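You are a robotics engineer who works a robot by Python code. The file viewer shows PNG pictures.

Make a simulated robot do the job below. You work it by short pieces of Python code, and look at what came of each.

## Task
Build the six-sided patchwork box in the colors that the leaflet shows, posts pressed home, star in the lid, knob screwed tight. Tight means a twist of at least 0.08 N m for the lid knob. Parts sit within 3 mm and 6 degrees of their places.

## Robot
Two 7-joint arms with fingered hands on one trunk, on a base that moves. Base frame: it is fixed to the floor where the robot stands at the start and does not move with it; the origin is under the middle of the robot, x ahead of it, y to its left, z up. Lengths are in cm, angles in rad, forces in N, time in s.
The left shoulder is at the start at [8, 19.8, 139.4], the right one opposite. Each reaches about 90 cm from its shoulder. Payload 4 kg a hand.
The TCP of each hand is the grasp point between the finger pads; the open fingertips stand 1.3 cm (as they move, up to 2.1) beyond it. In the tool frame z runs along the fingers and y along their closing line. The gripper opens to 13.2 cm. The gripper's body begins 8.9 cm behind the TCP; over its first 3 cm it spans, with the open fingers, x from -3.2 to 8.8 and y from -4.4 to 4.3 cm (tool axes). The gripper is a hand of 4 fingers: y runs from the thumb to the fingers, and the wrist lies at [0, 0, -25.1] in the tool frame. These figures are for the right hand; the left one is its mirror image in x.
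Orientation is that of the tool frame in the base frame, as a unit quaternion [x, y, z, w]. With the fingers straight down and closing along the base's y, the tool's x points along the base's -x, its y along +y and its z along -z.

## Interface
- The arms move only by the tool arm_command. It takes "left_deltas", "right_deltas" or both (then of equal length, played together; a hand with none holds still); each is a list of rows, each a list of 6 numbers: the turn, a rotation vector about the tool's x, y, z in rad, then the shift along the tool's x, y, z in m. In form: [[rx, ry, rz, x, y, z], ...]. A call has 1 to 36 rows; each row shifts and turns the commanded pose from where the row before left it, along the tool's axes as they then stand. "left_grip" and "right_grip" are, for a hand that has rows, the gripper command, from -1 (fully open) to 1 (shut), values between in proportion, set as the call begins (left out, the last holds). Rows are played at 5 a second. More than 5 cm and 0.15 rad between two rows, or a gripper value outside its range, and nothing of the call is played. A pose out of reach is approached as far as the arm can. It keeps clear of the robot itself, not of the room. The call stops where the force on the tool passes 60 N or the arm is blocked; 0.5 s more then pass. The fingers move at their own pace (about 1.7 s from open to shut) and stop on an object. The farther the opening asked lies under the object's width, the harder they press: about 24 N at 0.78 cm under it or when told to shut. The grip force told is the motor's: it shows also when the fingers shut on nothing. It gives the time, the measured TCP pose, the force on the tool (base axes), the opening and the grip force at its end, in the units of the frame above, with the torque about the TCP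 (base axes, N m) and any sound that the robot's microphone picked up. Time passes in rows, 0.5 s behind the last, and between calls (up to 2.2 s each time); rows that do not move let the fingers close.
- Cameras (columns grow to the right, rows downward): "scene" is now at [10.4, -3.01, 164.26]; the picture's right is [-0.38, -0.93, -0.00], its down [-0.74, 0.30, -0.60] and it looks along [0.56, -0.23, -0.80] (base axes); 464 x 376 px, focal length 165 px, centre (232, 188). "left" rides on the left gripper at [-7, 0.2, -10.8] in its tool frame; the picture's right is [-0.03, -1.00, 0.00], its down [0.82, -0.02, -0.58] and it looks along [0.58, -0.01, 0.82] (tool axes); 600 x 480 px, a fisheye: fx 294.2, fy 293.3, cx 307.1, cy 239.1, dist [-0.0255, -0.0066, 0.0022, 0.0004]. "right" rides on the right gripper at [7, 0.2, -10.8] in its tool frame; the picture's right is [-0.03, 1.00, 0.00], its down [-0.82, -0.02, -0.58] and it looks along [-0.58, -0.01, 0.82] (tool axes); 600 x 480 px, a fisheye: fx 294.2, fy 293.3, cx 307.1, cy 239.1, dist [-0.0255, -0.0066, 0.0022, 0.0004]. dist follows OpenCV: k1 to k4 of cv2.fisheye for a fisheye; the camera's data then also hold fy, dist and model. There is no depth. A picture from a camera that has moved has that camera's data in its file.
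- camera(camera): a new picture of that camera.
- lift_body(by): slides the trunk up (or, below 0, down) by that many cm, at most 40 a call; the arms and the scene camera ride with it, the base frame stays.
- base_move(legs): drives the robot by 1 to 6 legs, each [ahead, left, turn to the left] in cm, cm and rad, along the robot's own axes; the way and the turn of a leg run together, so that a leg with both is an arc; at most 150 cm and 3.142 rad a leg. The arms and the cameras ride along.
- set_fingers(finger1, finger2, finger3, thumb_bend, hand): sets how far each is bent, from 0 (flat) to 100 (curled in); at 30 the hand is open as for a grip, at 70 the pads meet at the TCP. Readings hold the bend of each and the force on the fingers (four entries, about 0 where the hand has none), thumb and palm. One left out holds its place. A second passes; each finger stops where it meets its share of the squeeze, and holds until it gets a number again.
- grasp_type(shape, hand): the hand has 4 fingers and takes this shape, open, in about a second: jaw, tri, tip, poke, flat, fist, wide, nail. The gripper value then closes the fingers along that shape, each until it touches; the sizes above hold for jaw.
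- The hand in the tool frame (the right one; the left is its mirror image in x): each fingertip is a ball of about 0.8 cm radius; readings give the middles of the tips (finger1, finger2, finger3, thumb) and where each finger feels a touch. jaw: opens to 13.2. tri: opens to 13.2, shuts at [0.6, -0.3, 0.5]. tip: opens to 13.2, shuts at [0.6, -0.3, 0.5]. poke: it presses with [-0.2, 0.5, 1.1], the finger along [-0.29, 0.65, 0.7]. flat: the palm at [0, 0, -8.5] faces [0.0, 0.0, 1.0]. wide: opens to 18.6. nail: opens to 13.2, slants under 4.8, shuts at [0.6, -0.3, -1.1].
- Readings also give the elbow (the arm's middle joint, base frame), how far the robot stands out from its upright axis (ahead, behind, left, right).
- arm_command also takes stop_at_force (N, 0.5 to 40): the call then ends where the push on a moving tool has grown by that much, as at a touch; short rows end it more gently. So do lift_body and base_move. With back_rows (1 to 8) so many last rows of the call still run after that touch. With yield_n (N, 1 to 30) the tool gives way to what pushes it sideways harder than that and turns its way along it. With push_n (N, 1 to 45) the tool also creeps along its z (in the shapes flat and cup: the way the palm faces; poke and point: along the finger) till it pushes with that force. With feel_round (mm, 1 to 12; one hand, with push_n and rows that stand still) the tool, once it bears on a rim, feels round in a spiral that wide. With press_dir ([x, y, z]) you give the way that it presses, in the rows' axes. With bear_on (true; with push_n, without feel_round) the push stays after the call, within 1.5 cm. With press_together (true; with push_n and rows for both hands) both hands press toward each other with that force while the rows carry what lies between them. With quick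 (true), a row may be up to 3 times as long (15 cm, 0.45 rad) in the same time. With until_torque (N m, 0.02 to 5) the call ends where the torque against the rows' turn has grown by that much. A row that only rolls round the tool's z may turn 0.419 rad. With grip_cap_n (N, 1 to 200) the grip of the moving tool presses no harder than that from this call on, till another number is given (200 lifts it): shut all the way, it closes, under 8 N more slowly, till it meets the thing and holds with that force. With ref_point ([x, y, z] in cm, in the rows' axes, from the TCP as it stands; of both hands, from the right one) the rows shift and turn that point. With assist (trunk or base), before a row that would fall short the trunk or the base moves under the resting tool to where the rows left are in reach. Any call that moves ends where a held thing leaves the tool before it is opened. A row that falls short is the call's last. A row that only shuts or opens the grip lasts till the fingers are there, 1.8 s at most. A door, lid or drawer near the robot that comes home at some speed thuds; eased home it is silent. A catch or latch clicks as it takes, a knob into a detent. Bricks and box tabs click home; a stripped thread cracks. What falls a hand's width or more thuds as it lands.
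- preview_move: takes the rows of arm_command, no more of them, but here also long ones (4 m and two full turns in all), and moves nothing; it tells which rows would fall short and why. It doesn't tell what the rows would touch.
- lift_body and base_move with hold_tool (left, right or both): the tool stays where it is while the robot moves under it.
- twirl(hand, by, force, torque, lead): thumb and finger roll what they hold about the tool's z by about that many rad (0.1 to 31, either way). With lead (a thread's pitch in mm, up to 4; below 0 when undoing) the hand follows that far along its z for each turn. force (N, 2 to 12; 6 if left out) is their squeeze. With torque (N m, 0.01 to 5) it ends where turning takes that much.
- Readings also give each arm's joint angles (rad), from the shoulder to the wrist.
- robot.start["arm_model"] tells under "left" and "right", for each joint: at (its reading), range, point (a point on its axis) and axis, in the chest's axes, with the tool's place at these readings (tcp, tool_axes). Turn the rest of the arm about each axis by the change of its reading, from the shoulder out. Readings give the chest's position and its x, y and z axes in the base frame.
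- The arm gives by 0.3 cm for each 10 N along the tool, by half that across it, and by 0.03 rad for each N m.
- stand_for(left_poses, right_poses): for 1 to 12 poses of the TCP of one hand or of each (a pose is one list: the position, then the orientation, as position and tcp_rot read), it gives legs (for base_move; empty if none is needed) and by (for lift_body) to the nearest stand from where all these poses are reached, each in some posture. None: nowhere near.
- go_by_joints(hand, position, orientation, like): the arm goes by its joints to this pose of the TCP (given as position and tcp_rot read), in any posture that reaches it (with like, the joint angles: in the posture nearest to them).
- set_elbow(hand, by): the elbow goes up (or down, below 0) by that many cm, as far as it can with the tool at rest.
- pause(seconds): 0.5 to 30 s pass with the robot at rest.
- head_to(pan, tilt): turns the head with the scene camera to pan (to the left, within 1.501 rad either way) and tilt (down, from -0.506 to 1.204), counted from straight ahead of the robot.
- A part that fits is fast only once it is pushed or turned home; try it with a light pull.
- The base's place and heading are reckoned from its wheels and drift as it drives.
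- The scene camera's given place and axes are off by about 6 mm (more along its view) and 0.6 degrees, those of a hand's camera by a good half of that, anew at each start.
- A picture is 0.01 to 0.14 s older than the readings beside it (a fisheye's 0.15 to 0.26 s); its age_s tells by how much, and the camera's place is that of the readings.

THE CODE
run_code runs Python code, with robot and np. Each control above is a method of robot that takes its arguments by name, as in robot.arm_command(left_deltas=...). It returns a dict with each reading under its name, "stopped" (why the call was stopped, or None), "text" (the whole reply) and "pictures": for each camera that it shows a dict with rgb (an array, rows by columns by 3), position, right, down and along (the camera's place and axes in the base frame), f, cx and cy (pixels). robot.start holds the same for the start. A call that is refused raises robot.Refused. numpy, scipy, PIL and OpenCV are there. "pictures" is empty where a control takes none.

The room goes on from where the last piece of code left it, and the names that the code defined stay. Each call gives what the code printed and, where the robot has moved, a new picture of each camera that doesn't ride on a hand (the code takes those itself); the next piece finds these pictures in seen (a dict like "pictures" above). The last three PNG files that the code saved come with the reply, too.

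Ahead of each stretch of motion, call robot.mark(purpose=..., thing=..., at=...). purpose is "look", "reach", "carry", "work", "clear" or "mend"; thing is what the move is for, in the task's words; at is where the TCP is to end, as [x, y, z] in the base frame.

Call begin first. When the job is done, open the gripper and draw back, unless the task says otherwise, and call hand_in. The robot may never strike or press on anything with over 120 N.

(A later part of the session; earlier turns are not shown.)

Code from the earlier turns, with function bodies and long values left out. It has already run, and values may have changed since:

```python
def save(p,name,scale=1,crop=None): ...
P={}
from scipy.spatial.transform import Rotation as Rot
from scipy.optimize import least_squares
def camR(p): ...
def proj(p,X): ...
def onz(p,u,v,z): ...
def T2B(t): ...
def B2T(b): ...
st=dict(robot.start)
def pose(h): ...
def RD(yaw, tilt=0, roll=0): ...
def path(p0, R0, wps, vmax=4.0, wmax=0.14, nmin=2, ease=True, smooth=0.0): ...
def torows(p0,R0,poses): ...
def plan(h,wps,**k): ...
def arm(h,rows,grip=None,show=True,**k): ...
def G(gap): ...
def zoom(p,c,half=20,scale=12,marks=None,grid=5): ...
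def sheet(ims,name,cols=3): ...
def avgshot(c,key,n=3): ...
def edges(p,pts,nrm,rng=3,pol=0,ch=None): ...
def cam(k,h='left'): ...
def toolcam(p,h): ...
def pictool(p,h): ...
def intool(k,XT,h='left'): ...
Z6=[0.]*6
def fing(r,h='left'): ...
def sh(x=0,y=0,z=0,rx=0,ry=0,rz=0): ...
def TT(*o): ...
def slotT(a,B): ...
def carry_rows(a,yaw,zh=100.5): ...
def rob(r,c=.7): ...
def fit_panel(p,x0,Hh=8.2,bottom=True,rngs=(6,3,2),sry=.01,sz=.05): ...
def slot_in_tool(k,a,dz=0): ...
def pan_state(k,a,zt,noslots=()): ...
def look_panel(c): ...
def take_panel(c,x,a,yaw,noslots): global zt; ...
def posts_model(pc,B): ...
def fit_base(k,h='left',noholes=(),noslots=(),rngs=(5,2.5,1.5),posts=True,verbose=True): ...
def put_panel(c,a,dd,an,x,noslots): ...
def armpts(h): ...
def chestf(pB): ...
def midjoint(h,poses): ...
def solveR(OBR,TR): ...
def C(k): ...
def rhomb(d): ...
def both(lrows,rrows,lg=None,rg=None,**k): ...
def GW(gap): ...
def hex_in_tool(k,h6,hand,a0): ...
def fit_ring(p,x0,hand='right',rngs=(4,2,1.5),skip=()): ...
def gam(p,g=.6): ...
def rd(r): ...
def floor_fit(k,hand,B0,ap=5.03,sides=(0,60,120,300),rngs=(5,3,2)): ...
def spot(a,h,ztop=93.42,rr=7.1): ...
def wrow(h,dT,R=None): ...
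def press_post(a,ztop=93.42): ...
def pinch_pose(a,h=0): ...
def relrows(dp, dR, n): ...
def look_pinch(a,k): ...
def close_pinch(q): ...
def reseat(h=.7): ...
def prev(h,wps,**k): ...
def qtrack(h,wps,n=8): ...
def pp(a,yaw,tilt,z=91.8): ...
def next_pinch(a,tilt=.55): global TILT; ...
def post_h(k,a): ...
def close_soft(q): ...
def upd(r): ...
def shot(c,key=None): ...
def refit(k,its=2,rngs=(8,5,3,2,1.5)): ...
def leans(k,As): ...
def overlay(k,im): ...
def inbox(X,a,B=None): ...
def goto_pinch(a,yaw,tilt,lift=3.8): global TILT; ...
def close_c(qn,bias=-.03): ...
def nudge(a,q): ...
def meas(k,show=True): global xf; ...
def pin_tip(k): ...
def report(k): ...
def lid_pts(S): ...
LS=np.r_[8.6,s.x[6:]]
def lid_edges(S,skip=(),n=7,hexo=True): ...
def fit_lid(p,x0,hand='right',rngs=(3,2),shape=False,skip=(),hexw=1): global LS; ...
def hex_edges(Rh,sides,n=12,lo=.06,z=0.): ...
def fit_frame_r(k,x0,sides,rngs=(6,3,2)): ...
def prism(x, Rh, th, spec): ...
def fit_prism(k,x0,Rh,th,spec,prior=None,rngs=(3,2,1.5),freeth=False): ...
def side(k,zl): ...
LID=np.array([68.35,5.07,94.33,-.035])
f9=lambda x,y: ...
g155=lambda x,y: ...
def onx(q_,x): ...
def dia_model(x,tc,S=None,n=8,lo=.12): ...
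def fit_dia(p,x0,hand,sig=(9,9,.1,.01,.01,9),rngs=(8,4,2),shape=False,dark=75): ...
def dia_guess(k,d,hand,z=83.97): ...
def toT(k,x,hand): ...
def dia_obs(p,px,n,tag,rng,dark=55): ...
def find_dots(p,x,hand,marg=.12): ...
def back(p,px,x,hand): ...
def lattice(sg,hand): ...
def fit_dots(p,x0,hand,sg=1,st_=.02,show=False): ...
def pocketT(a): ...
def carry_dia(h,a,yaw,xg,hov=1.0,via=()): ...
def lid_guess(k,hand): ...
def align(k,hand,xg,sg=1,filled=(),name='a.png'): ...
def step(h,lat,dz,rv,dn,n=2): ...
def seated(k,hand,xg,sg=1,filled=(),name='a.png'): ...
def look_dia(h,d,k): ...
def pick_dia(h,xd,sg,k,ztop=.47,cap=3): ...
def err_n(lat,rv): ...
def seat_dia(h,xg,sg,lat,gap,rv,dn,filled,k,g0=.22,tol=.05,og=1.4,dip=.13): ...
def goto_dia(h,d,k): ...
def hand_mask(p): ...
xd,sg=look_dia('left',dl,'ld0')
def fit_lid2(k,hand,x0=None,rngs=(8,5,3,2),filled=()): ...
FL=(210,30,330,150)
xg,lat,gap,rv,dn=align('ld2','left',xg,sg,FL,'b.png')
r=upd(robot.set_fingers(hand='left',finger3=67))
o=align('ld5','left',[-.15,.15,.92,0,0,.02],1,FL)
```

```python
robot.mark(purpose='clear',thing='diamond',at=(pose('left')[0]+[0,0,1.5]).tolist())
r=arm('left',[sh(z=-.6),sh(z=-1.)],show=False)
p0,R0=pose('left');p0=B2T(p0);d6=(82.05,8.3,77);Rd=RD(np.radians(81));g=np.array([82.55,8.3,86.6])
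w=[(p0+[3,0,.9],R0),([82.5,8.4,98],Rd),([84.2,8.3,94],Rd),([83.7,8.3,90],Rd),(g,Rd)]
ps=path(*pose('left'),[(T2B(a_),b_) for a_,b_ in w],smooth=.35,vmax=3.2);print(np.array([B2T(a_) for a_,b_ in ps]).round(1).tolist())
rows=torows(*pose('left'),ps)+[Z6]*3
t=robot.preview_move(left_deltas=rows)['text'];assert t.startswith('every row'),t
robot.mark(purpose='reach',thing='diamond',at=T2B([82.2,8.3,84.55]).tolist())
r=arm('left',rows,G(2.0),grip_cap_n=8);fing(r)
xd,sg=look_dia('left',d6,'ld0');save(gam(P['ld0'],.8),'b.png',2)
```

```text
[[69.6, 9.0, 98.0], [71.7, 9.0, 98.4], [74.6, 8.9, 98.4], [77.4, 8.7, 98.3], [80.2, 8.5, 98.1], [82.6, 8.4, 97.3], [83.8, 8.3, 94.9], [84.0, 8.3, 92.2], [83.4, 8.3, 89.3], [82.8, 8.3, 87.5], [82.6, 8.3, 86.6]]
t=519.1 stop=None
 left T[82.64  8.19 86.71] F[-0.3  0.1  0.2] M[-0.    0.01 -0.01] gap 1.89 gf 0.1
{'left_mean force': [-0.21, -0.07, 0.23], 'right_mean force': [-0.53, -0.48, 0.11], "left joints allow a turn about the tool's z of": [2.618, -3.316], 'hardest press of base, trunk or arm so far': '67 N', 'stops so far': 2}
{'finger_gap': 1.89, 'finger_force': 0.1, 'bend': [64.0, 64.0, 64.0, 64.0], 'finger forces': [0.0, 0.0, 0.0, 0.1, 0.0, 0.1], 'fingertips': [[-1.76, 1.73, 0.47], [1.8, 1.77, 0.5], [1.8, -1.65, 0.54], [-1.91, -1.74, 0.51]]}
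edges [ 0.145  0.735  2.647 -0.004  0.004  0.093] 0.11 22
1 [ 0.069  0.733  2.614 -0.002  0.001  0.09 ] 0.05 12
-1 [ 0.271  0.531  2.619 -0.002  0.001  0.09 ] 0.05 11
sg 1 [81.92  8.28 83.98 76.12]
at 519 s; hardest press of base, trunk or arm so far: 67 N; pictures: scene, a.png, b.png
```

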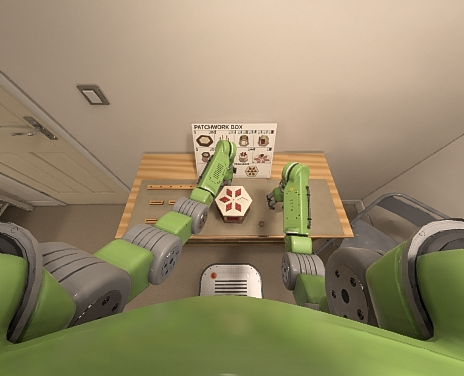

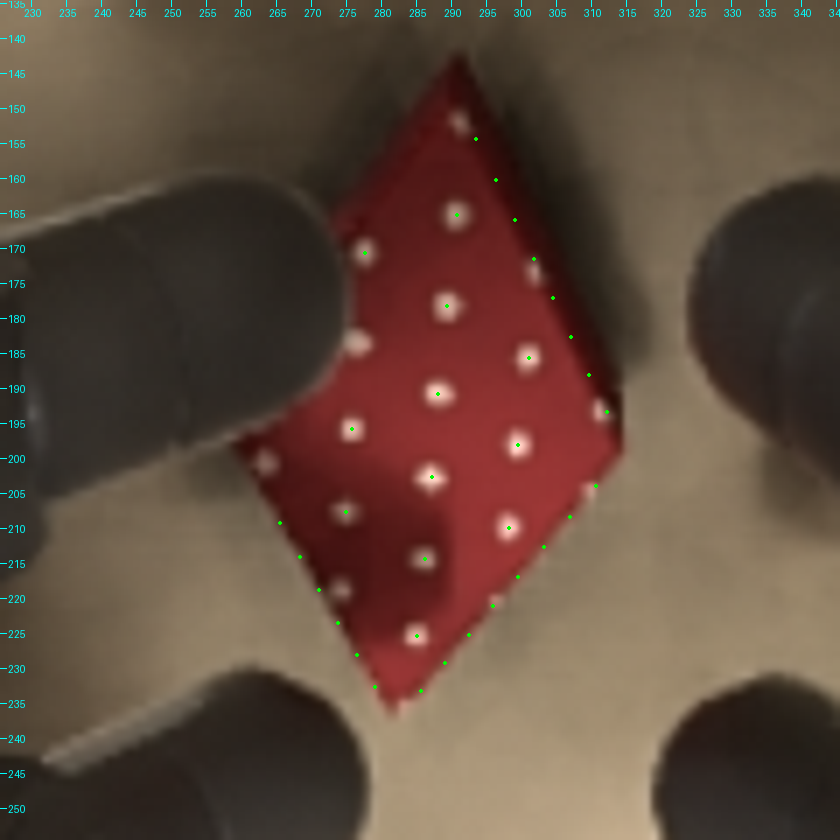

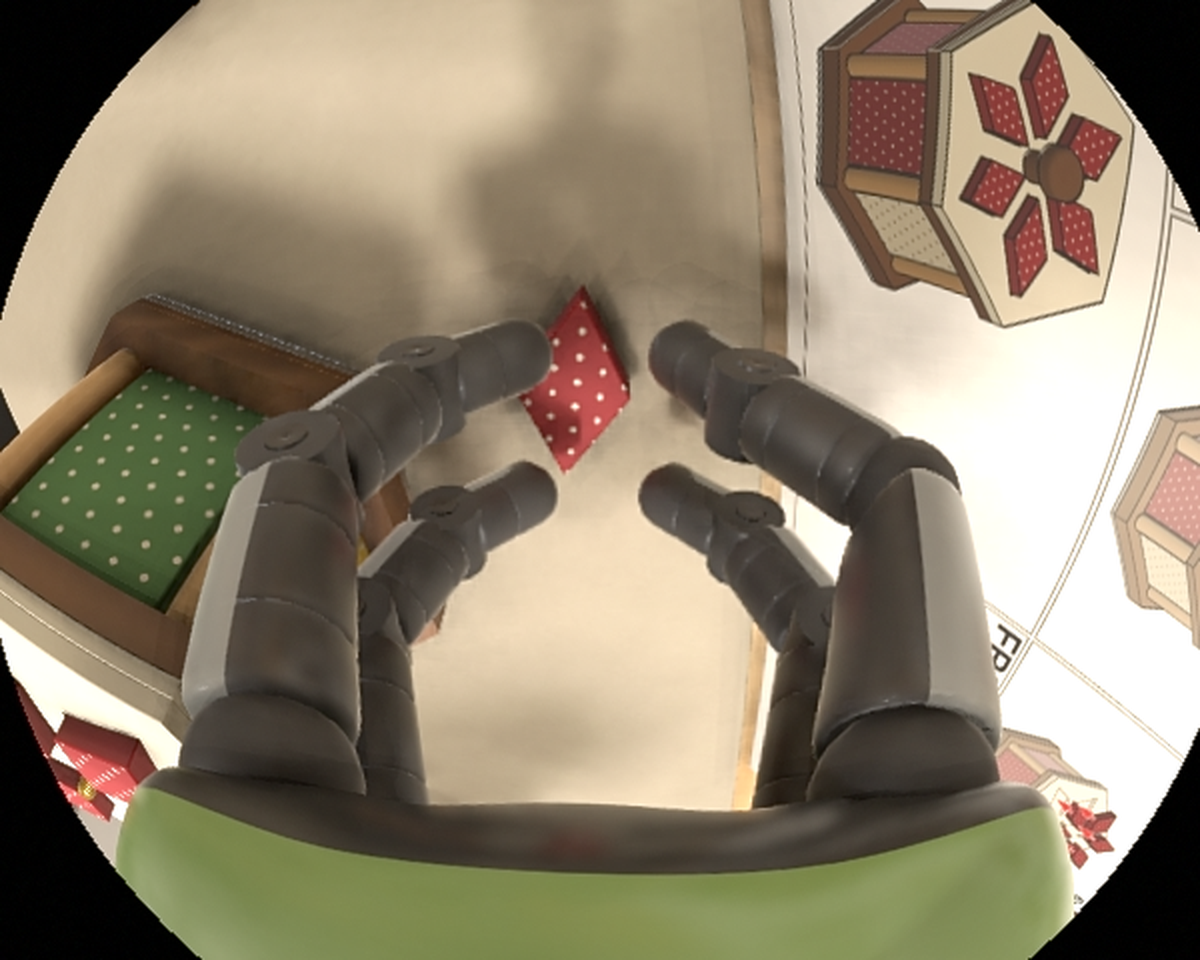

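```python
dz=xd[2]-.56
r=arm('left',[sh(.05,.3,dz*.35,0,0,.04),sh(.02,.14,dz*.45),sh(z=dz*.2),Z6,Z6],G(2.5),show=False,stop_at_force=3);print(B2T(r['left_position']),r['left_finger forces'],r['left_finger_gap'],r['stopped'],r.get('left_mean force'))
assert not r['stopped'] and max(r['left_finger forces'])<1
r=arm('left',[Z6]*7,1,grip_cap_n=3,show=False)
for i in range(3):
    if min(np.array(r['left_finger forces'])[[0,1,2,4]])>.8: break
    r=upd(robot.pause(seconds=.5))
fing(r);p=avgshot('left','ld1',2);xg,m,dd=fit_dots(p,[0,.1,.5,0,0,0],'left',sg);print('held',xg.round(3),round(m,2),len(dd),r.get('left_mean force'));zoom(p,(300,215),65,6,dd).save('b.png')
```

```text
[82.188  8.138 84.56 ] [0.1, 0.1, 0.0, 0.0, 0.0, 0.1] 2.49 None [-0.44, -0.21, -0.31]
{'finger_gap': 0.82, 'finger_force': 3.1, 'bend': [68.0, 68.0, 68.0, 67.0], 'finger forces': [2.4, 2.9, 3.2, 0.0, 2.2, 0.0], 'fingertips': [[-1.83, 1.18, 0.43], [1.93, 1.13, 0.45], [1.77, -1.1, 0.54], [-1.93, -1.13, 0.56]], 'touch': [[-1.58, 0.68, 0.49], [1.47, 0.7, 0.45], [1.49, -0.63, 0.5], [-1.5, -0.61, 0.48]]}
held [-0.032  0.047  0.489 -0.01  -0.001  0.009] 0.04 14 [0.02, 0.01, -0.11]
at 523 s; hardest press of base, trunk or arm so far: 67 N; pictures: scene, b.png
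```

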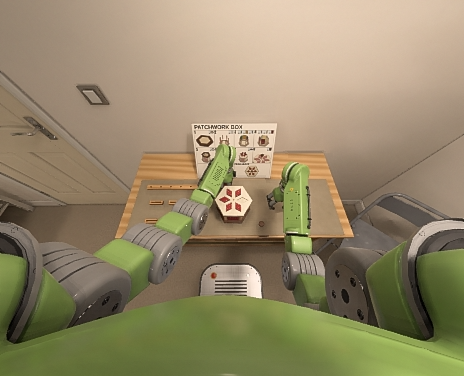

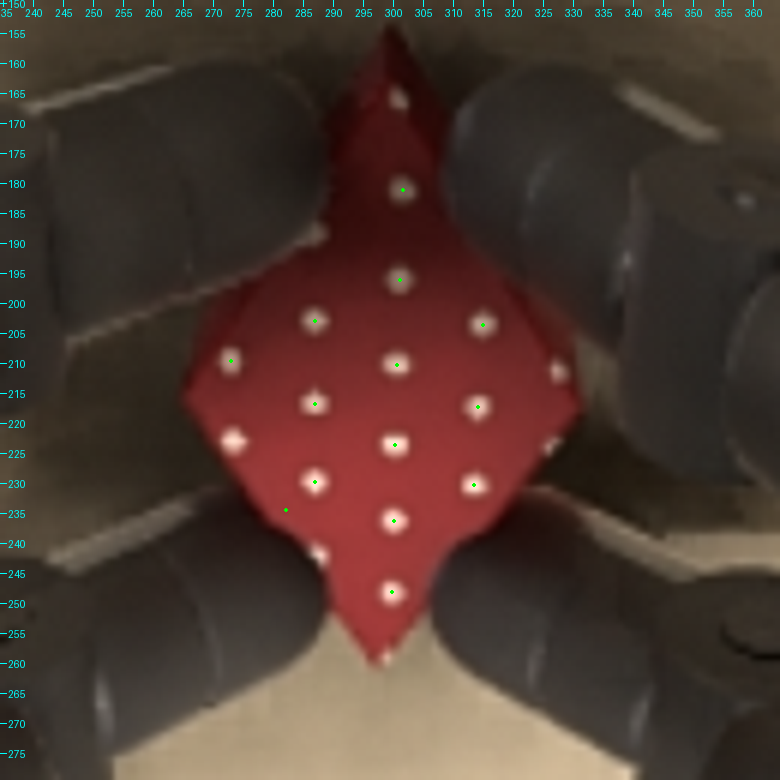

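```python
LID[:3]=[68.37,5.0,94.33]
p0,R0=pose('left');p0=B2T(p0);R=RD(np.radians(90)+LID[3])@Rot.from_rotvec([0,0,-xg[5]]).as_matrix();g=pocketT(270)+[0,0,1.08+1.0]-B2T(R@xg[:3])
w=[([82.6,8.2,86.6],R0),([83.6,8.3,90],R0),([84.1,8.2,94.5],R0),([81.5,7,99],R0),(g+[2,1,1.6],R),(g,R)]
ps=path(*pose('left'),[(T2B(a_),b_) for a_,b_ in w],smooth=.35,vmax=3.3);print(np.array([B2T(a_) for a_,b_ in ps]).round(1).tolist())
rows=torows(*pose('left'),ps)+[Z6]*3
t=robot.preview_move(left_deltas=rows)['text'];assert t.startswith('every row'),t
robot.mark(purpose='carry',thing='diamond',at=T2B(g-[0,0,.8]).tolist())
r=arm('left',rows);print(r['left_finger forces'])
FL=(210,30,330,150,90)
avgshot('left','ld2',3);xg,lat,gap,rv,dn=align('ld2','left',xg,sg,FL,'c.png')
xl_,sd,ml,px,bad=fit_lid2('ld2','left',filled=FL);zoom(gam(P['ld2'],.8),(300,240),240,2,px,grid=0).save('b.png')
```

```text
[[82.4, 8.2, 85.7], [83.0, 8.2, 88.1], [83.7, 8.3, 91.0], [83.9, 8.2, 94.0], [82.9, 7.6, 96.6], [81.2, 6.9, 98.7], [78.6, 5.7, 98.9], [75.9, 4.5, 98.8], [73.2, 3.2, 98.6], [70.6, 2.0, 98.3], [68.9, 1.2, 97.4], [68.3, 0.9, 96.9]]
t=526.2 stop=None
 left T[68.19  1.15 96.85] F[ 0.   0.8 -0.1] M[-0.01  0.03 -0.01] gap 0.82 gf 2.7
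{'left_mean force': [-0.07, -0.18, -0.2], 'left_touch': [[-1.52, 0.77, 0.5], [1.47, 0.67, 0.47], [1.49, -0.62, 0.47], [-1.49, -0.59, 0.54]], 'right_mean force': [0.13, -0.16, 0.06], "left joints allow a turn about the tool's z of": [2.793, -3.665], 'hardest press of base, trunk or arm so far': '67 N', 'stops so far': 2}
[2.5, 2.9, 3.2, 0.1, 2.2, 0.0]
dia [-0.036  0.047  0.489 -0.009 -0.002  0.007] 0.04 13
lid [-3.894 -0.018  2.47  -0.002  0.001  0.006] sd [0.011 0.017 0.009 0.004 0.003 0.002] 0.11 35 0
=> shift [ 0.227 -0.054 -0.   ] gap 0.9 turn [ 0.007  0.003 -0.002]
lid at [68.21  4.94 94.23]
at 526 s; hardest press of base, trunk or arm so far: 67 N; pictures: scene, c.png, b.png
```

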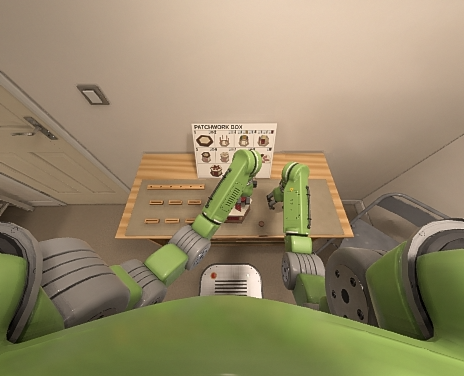

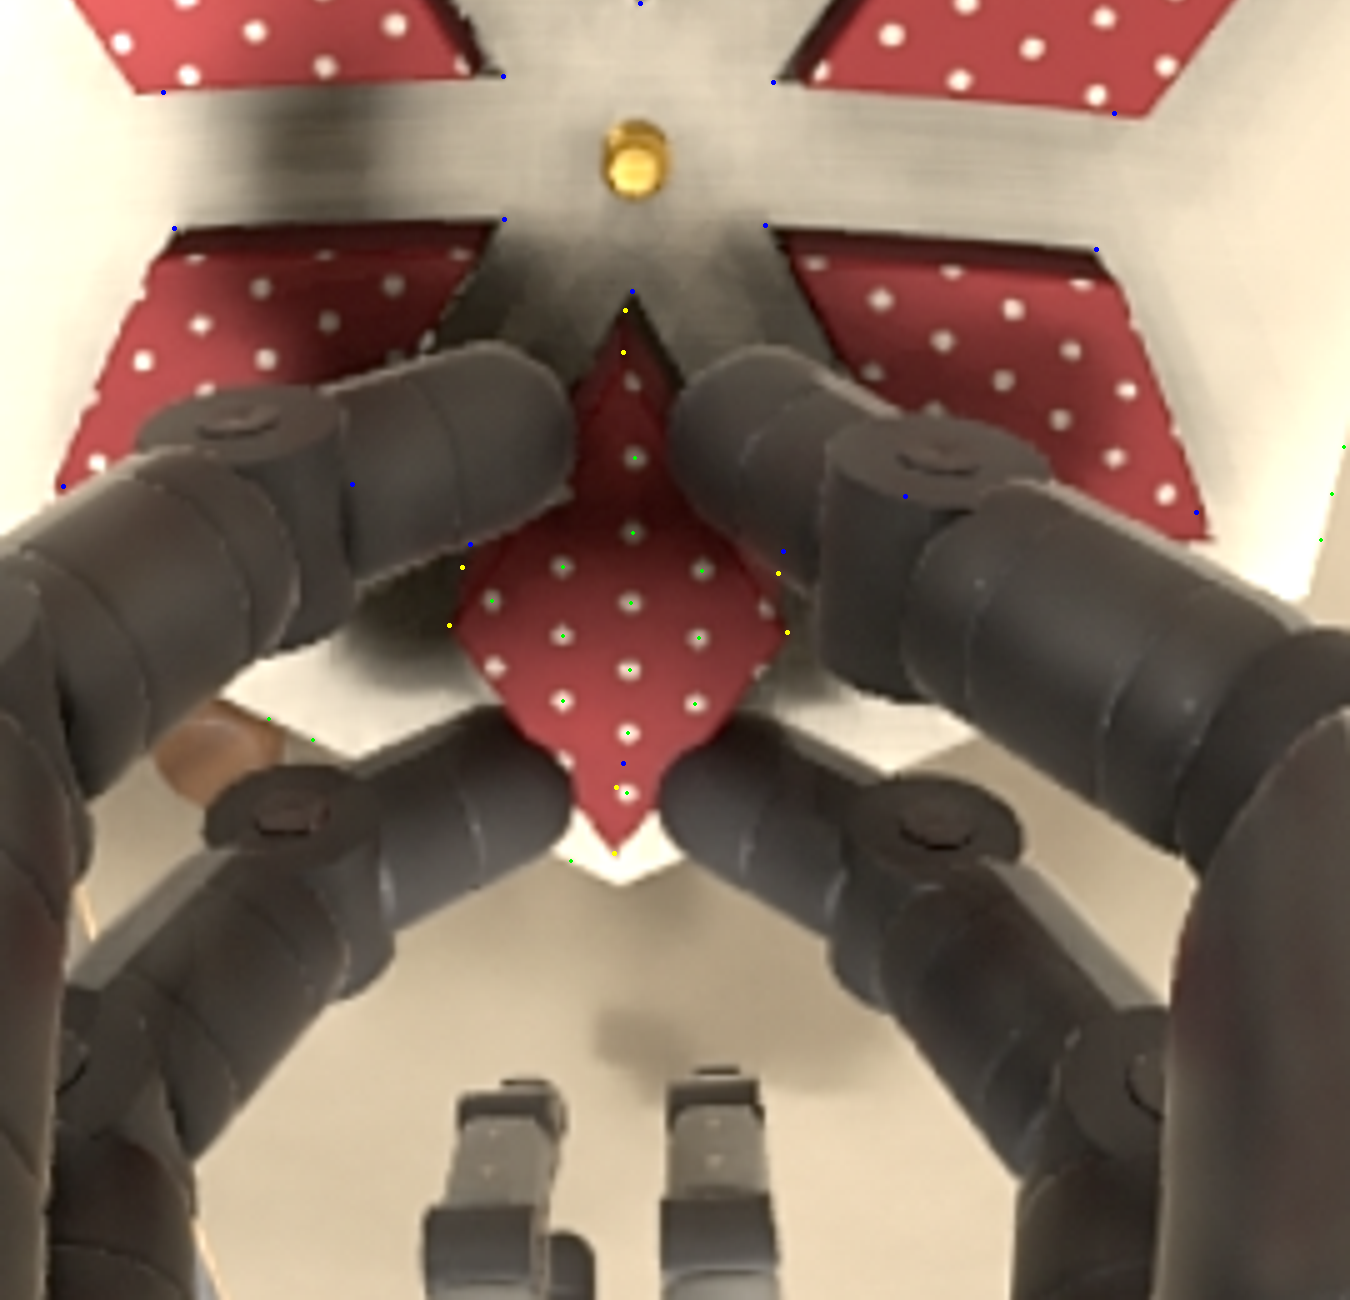

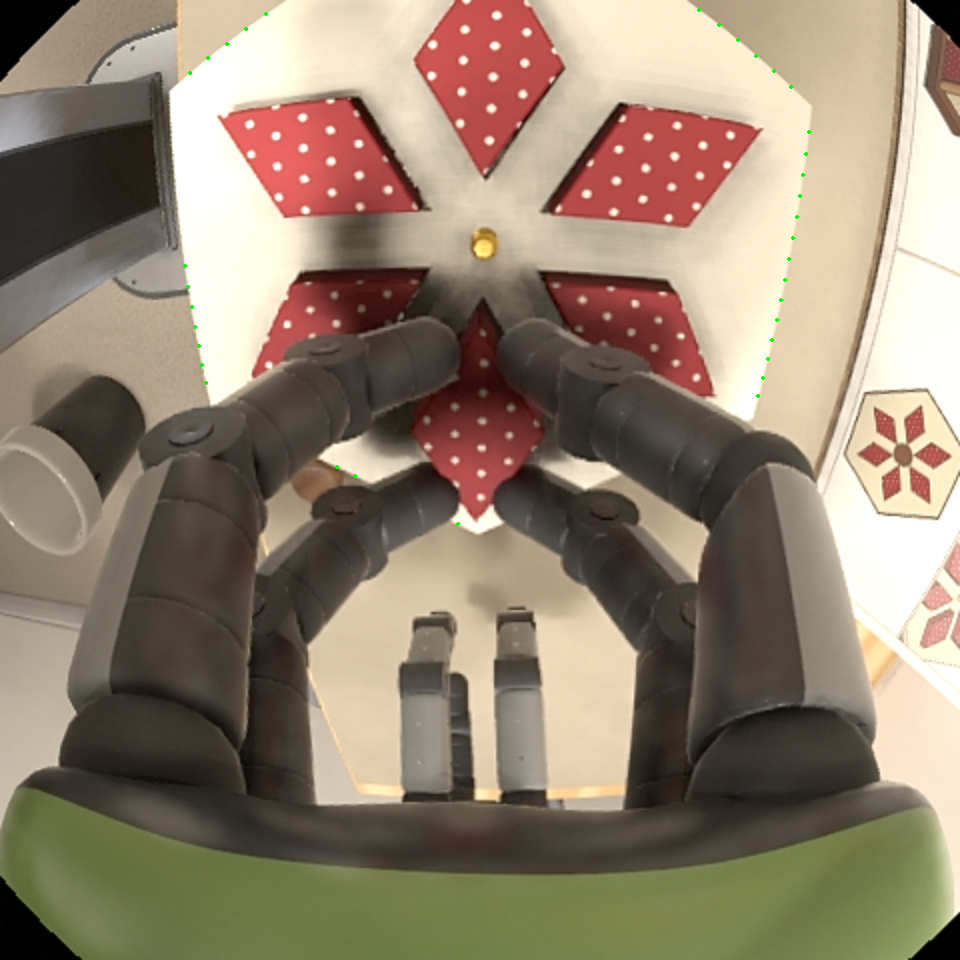

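```python
o=seat_dia('left',xg,sg,lat,gap,rv,dn,FL,'ld',g0=.25,dip=.1,tol=.045,og=1.4)
```

```text
[68.279  0.81  96.28 ] [0.02, -0.01, -0.5] None
dia [-0.027  0.054  0.504  0.002 -0.009  0.015] 0.04 13
lid [-4.114  0.051  2.007  0.    -0.     0.004] sd [0.012 0.017 0.009 0.004 0.003 0.002] 0.1 33 0
=> shift [0.008 0.015 0.   ] gap 0.42 turn [-0.002  0.009 -0.011]
lid at [68.28  4.87 94.29]
   err 0.033 fz -0.5
dip [0.0, 0.4, 0.3] [-0.26, -0.12, 0.07] [3.0, 2.3, 2.9, 0.1, 2.3, 0.1] None
1.31 [0.1, 0.0, 0.1, 0.1, 0.6, 0.1] [-0.25, -0.02, -0.01] [[-1.85, 1.43, 0.48], [1.84, 1.5, 0.61], [1.83, -1.22, 0.59], [-1.94, -1.44, 0.49]]
dia [-0.069  0.035  0.956 -0.007 -0.01   0.022] 0.03 15
lid [-4.124  0.016  1.708 -0.    -0.     0.004] sd [0.012 0.017 0.008 0.003 0.003 0.002] 0.05 34 0
=> shift [ 0.04  -0.009  0.   ] gap -0.33 turn [ 0.007  0.01  -0.018]
lid at [68.35  4.84 94.32]
at 530 s; hardest press of base, trunk or arm so far: 67 N; pictures: scene, c.png, a.png
```

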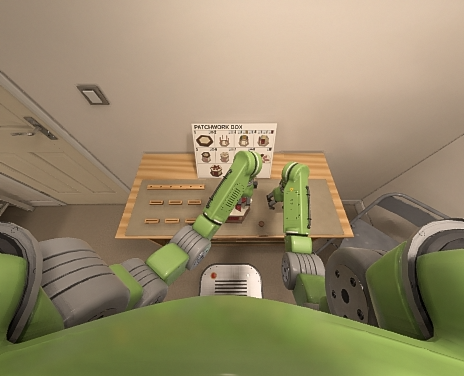

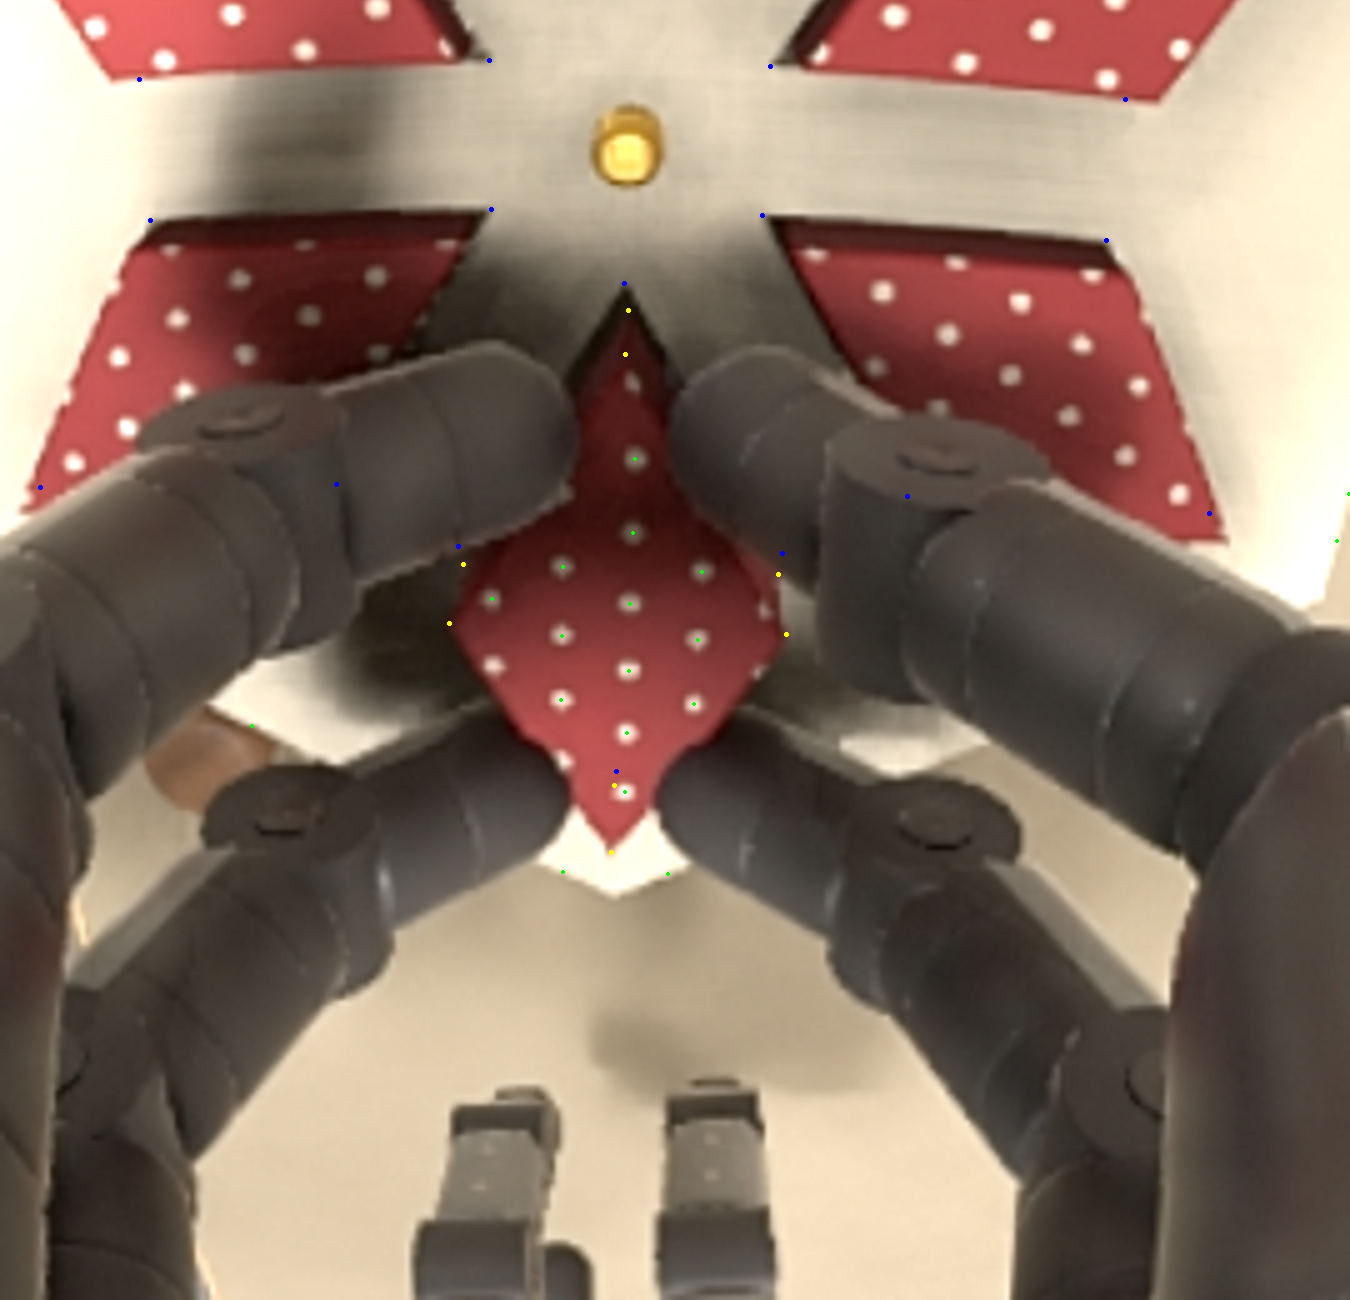

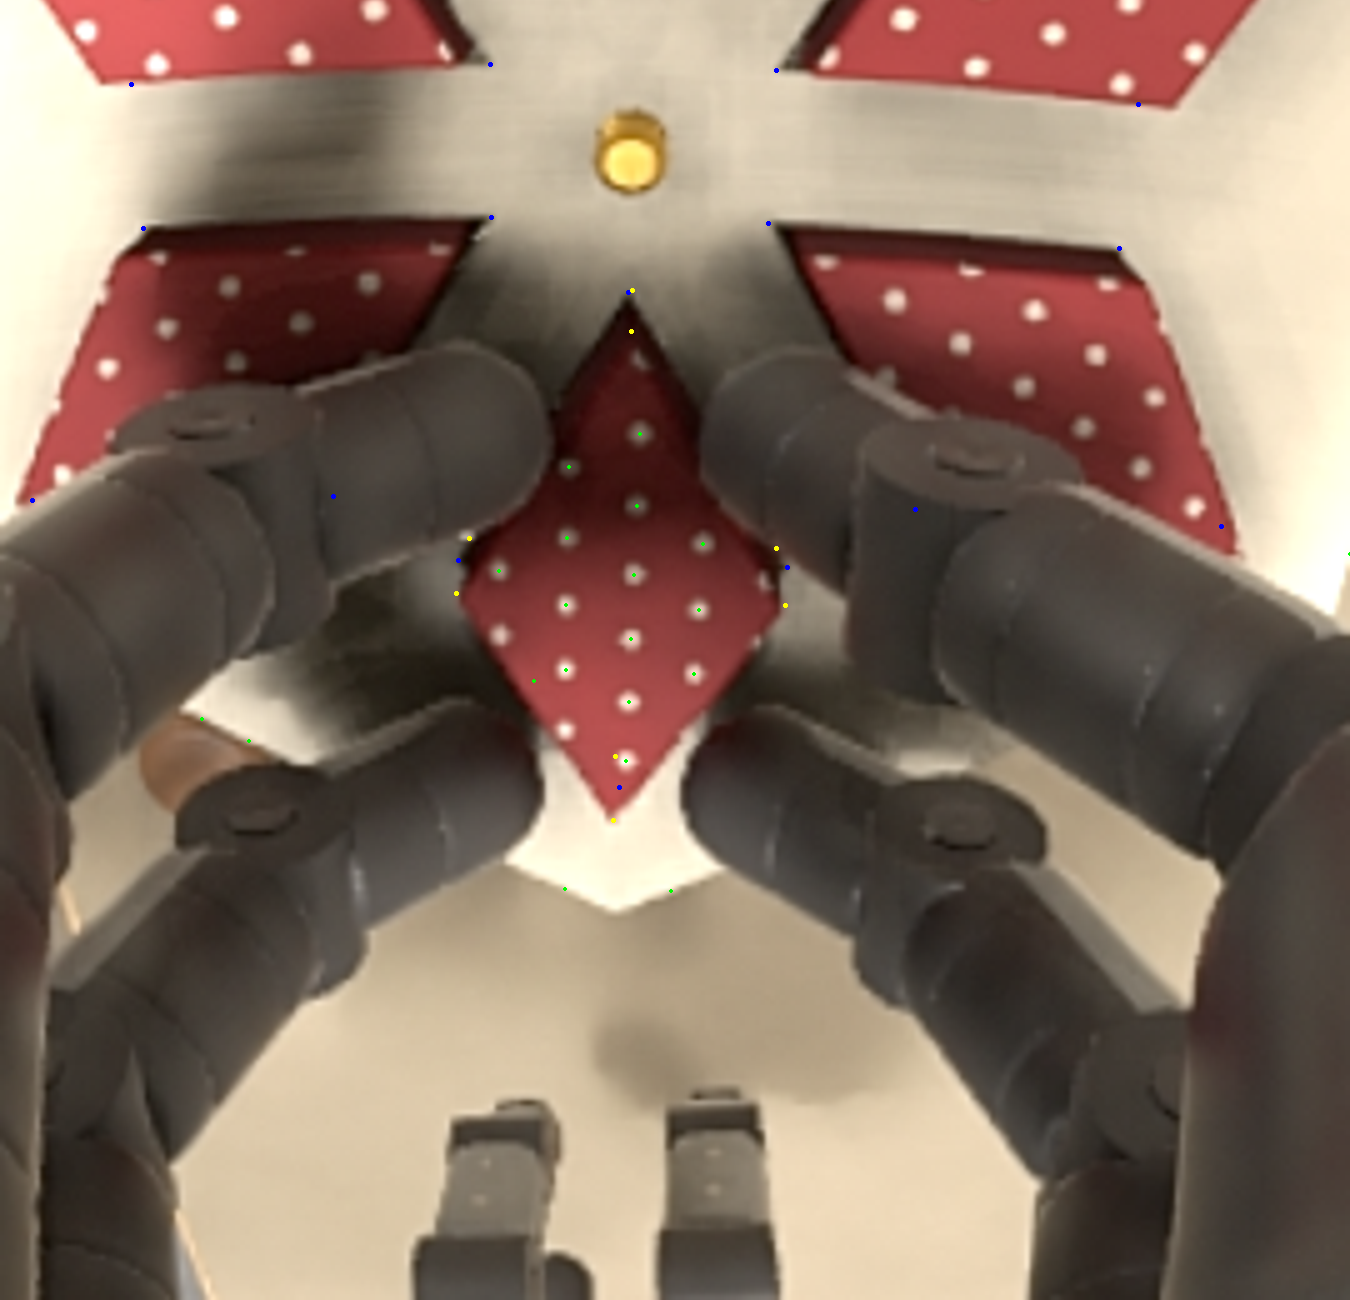

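```python
K0=np.array([60.5,-7.7,84.5]);ims=[];ks=[]
for k in P:
    if k.startswith('s') or 'tcp' not in P[k]: continue
    pc=C(k);q_=proj(pc,T2B(K0));dv=T2B(K0)-pc['position'];dist=np.linalg.norm(dv);el=np.degrees(np.arcsin(-dv[2]/dist))
    if 15<q_[0]<585 and 15<q_[1]<390 and dist<30 and dv@camR(pc)[:,2]>0: ks.append((k,round(dist),round(el),q_.round()))
print(ks)
sel=['t3','q210','rk0','rf','t4','q210b']
sheet([zoom(gam(P[k],.8),proj(C(k),T2B(K0)),30,10) for k in sel],'a.png',3)
```

```text
[('h1', 25, 57, array([197., 188.])), ('h1r', 30, 56, array([466., 147.])), ('i1', 23, 55, array([188., 196.])), ('i1b', 22, 53, array([184., 206.])), ('i1c', 22, 53, array([184., 206.])), ('i1d', 22, 53, array([184., 206.])), ('h2', 28, 44, array([138., 230.])), ('i2', 27, 42, array([132., 241.])), ('h3', 24, 55, array([266., 233.])), ('h3b', 24, 55, array([266., 233.])), ('h3c', 24, 54, array([266., 235.])), ('i3', 23, 52, array([267., 246.])), ('h5', 29, 43, array([270., 295.])), ('i5', 28, 41, array([273., 304.])), ('m_green', 29, 41, array([ 65., 159.])), ('n_green', 28, 38, array([ 53., 165.])), ('n_yellow', 29, 36, array([148., 289.])), ('m_blue', 28, 43, array([304., 295.])), ('n_blue', 27, 41, array([303., 307.])), ('n_pink', 29, 37, array([432., 303.])), ('k_cream', 29, 69, array([214., 119.])), ('m_cream', 22, 60, array([175., 146.])), ('n_cream', 20, 59, array([172., 151.])), ('m_red', 27, 44, array([275., 288.])), ('n_red', 26, 42, array([271., 301.])), ('r_f0', 25, 36, array([547., 219.])), ('r_f1', 23, 26, array([579., 258.])), ('r_p0', 21, 74, array([216.,  28.])), ('q150b', 29, 29, array([356., 210.])), ('tmp', 29, 29, array([358., 210.])), ('q210', 23, 40, array([208., 150.])), ('t0', 22, 39, array([209., 151.])), ('t1', 22, 40, array([209., 150.])), ('t2', 23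, 40, array([209., 149.])), ('t3', 23, 39, array([207., 153.])), ('q210b', 24, 38, array([212., 161.])), ('t6', 30, 30, array([ 85., 173.])), ('rd2', 29, 52, array([158., 195.])), ('rd3', 29, 51, array([153., 199.])), ('rd4', 29, 50, array([152., 200.])), ('ld4', 28, 52, array([221., 232.])), ('rk0', 19, 59, array([469.,  78.])), ('ld2', 29, 53, array([224., 231.])), ('ld3', 28, 52, array([222., 231.]))]
at 530 s; hardest press of base, trunk or arm so far: 67 N; pictures: a.png
```

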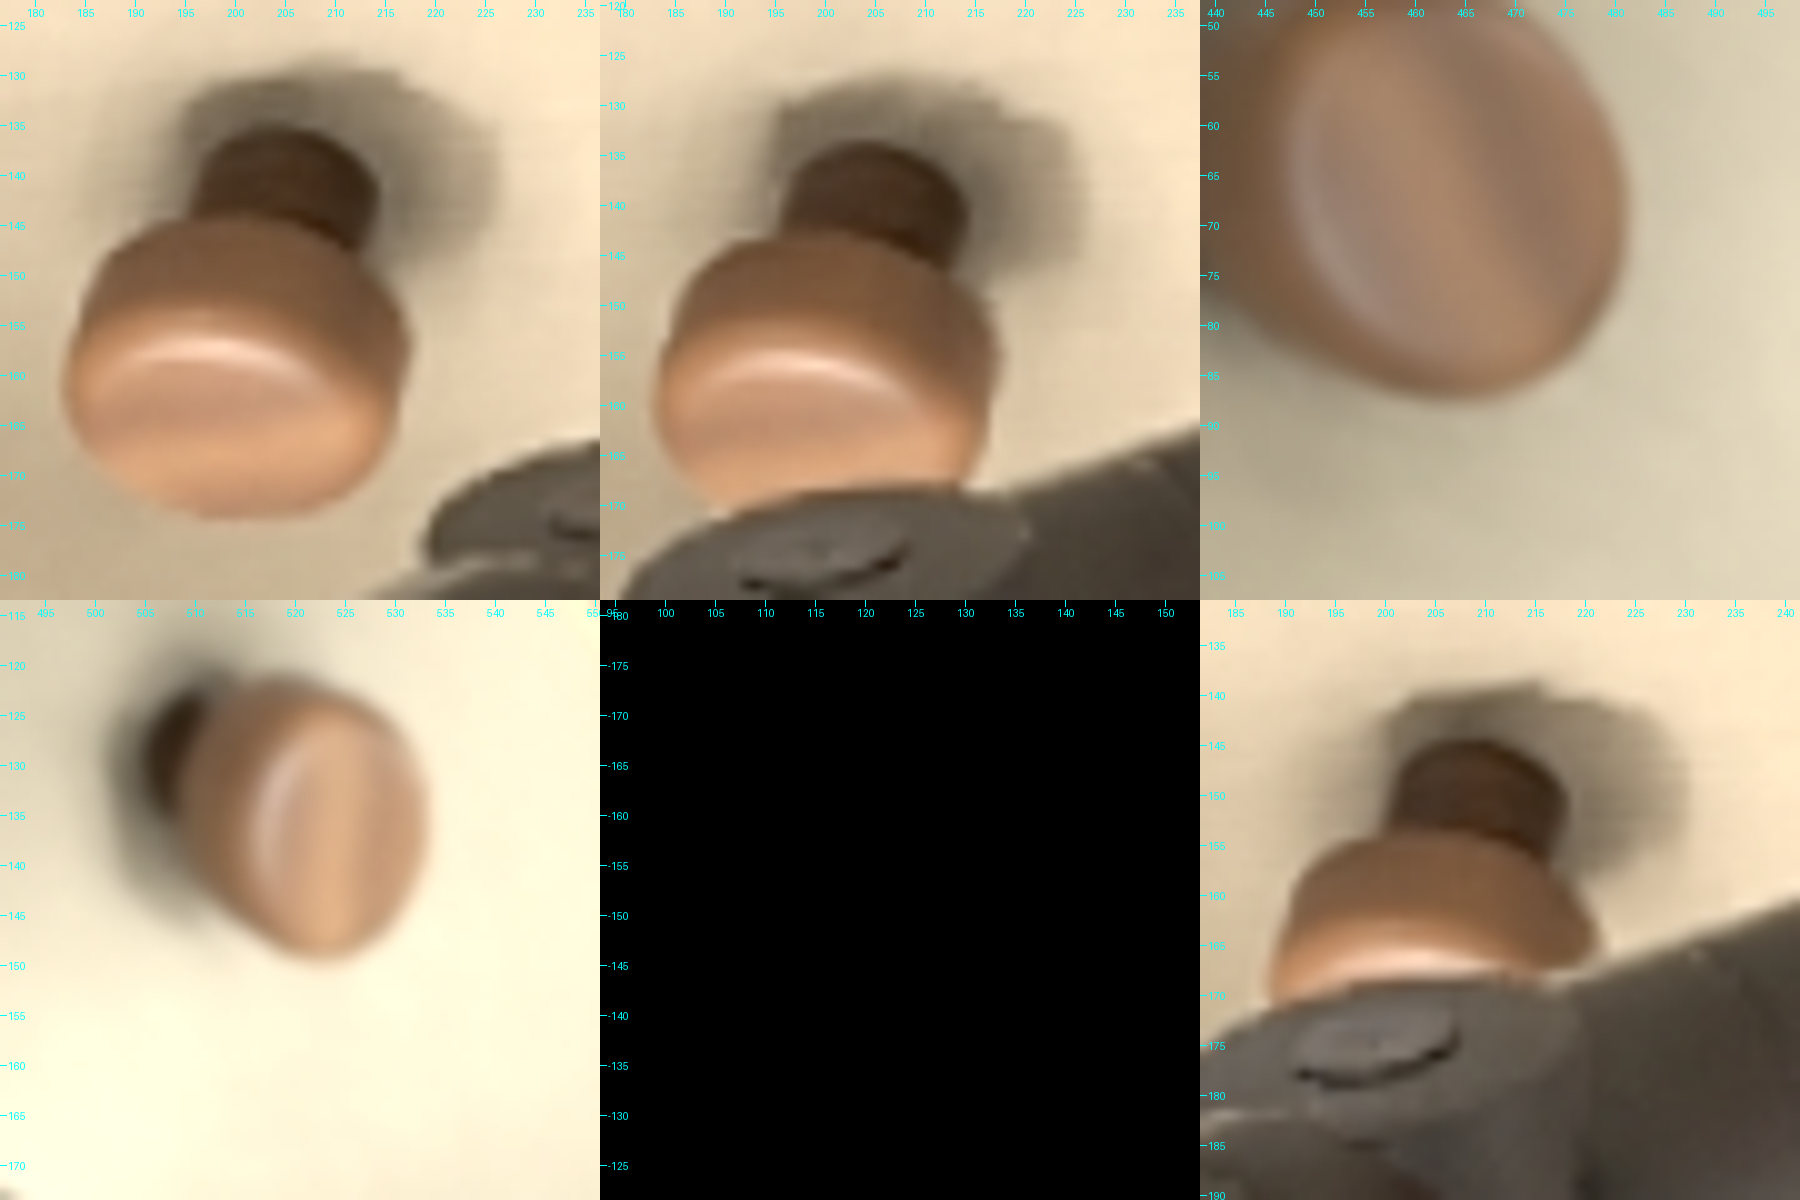

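```python
from scipy.spatial import ConvexHull
AN=np.linspace(0,2*np.pi,48,endpoint=False);CS=np.c_[np.cos(AN),np.sin(AN),0*AN]
def knob_pts(S):
    rs,rh,hb,ht,c=S;head=[]
    for t in np.linspace(0,np.pi/2,4):
        head.append(CS*(rh-c+c*np.cos(t))+[0,0,ht-c+c*np.sin(t)]);head.append(CS*(rh-.12+.12*np.cos(t))+[0,0,hb+.12-.12*np.sin(t)])
    return np.vstack(head),np.vstack([CS*rs,CS*rs+[0,0,hb]])
def hull_d(px,Q):
    eq=ConvexHull(px).equations;D=Q@eq[:,:2].T+eq[:,2];return D.max(1)
def hull_pts(px,n=40):
    h=px[ConvexHull(px).vertices];h=np.vstack([h,h[:1]]);s=np.r_[0,np.cumsum(np.linalg.norm(np.diff(h,axis=0),axis=1))];f=lambda t:np.c_[np.interp(t%s[-1],s,h[:,0]),np.interp(t%s[-1],s,h[:,1])]
    t=np.linspace(0,s[-1],n,endpoint=False);d=f(t+1)-f(t-1);d/=np.linalg.norm(d,axis=1)[:,None];return f(t),np.c_[d[:,1],-d[:,0]]
views=['t3','rk0','rf'];KS=np.array([.72,1.25,1.5,2.8,.3]);X=np.r_[KS,60.0,-8.1,60.,-8.1,60.,-8.1];ZT=82.85
def kp(X,j):
    h,s=knob_pts(X[:5]);c=np.r_[X[5+2*j:7+2*j],ZT];pc=C(views[j]);return proj(pc,T2B(h+c)),proj(pc,T2B(s+c))
for j,q_ in enumerate([(200,159.5),(459,66),(521,135.5)]): X[5+2*j:7+2*j]=B2T(onz(C(views[j]),*q_,ZT+2.15))[:2]
for rng in(4,3,2):
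    obs=[]
    for j,k in enumerate(views):
        h,s=kp(X,j);a,n=hull_pts(h);e,w=edges(P[k],a,n,rng,1,[-.2,.4,.8]);ok=(hull_d(s,a)>2)&(w>2);b,n2=hull_pts(s,30);e2,w2=edges(P[k],b,n2,rng,1);ok2=(hull_d(h,b)>2)&(w2>3)&(j==0);obs.append((e[ok],e2[ok2]))
    def f(X):
        o=[]
        for j in range(3):
            h,s=kp(X,j);o+=[hull_d(h,obs[j][0])]+([hull_d(s,obs[j][1])] if len(obs[j][1]) else [])
        m=X[5:].reshape(3,2);return np.r_[rob(np.concatenate(o),.5),((m-m.mean(0))/.12*.5).ravel(),(X[4]-.3)/.2]
    s=least_squares(f,X,diff_step=1e-4);X=s.x
print(X.round(2),np.median(np.abs(s.fun)));KS=X[:5].copy();KN=X[5:].reshape(3,2)
sheet([zoom(gam(P[k],.8),kp(X,j)[0].mean(0),30,10,np.vstack([hull_pts(kp(X,j)[0])[0],hull_pts(kp(X,j)[1],30)[0]])) for j,k in enumerate(views)],'a.png',3)
pc=cam('ld4');print('stud top',intool('ld4',[68.35,4.9,95.3]))
```

```text
[ 0.76  1.31  1.36  2.52  0.28 60.21 -8.39 59.97 -8.62 59.88 -8.54] 0.09819781729552578
stud top [-4.18   0.014  0.729]
at 530 s; hardest press of base, trunk or arm so far: 67 N; pictures: a.png
```

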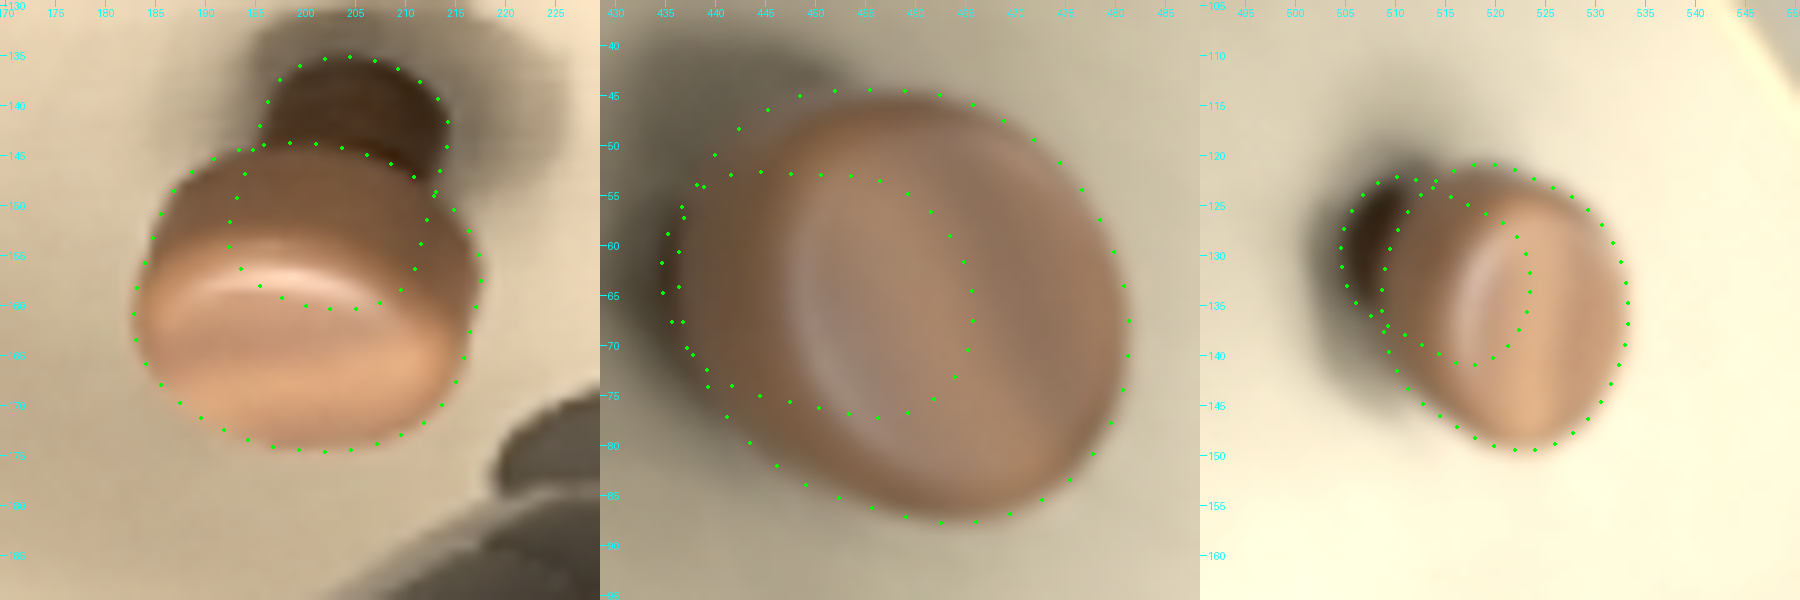

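```python
robot.mark(purpose='clear',thing='diamond',at=(pose('left')[0]+[0,0,1.5]).tolist())
r=arm('left',[sh(z=-.6),sh(z=-1.1)],show=False)
p0,R0=pose('left');p0=B2T(p0);gl=np.array([68.2,23,96.3])
L=plan('left',[(p0+[0,4,1.2],R0),([68.2,16,98.3],RD(np.radians(95),.3)),(gl,RD(np.radians(97),.45))],smooth=.5,vmax=3.3)+[Z6]*3
Rk=RD(np.radians(85));gk=np.array([59.98,-8.55,87.6]);w=[([63,-12,90],RD(np.radians(55))),(gk+[.3,-.3,1.3],RD(np.radians(80))),(gk,Rk)]
print(midjoint('right',[(T2B(a_),b_) for a_,b_ in w]).round(2))
Rr=[Z6]*2+plan('right',w,smooth=.5,vmax=3.,wmax=.14)+[Z6]*3;n=max(len(L),len(Rr));print(len(L),len(Rr))
t=robot.preview_move(left_deltas=L+[Z6]*(n-len(L)),right_deltas=Rr+[Z6]*(n-len(Rr)))['text'];assert t.startswith('every row'),t
robot.mark(purpose='reach',thing='knob',at=T2B([gk[0],gk[1],85.5]).tolist())
r=both(L,Rr,G(9),GW(2.8));print(st['right_joint angles'],r["right joints allow a turn about the tool's z of"])
avgshot('right','rk1',3);avgshot('left','lk1',3)
sheet([zoom(gam(P['lk1'],1.),(290,290),90,5,grid=0),zoom(gam(P['rk1'],.8),(312,200),90,5,grid=0)],'a.png',2)
```

```text
[[ -2.6  -20.09  -0.04  -0.67   2.22  -0.15   0.  ]
 [ -3.71 -21.5   -0.16  -0.77   2.14  -0.42   0.  ]
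 [ -3.62 -21.63  -0.17  -0.77   2.09  -0.47   0.  ]]
12 17
t=534.7 stop=None
 left T[68.41 22.96 96.4 ] F[ 0.1 -0.1  1. ] M[ 0.    0.02 -0.02] gap 8.89 gf 0.0
 right T[59.83 -8.73 87.58] F[0.4 0.2 0.3] M[ 0.04 -0.    0.03] gap 2.77 gf 0.0
[-0.164, -0.768, 1.037, 1.429, 2.423, 2.096, -0.475] [3.665, -2.618]
at 535 s; hardest press of base, trunk or arm so far: 67 N; pictures: scene, a.png
```

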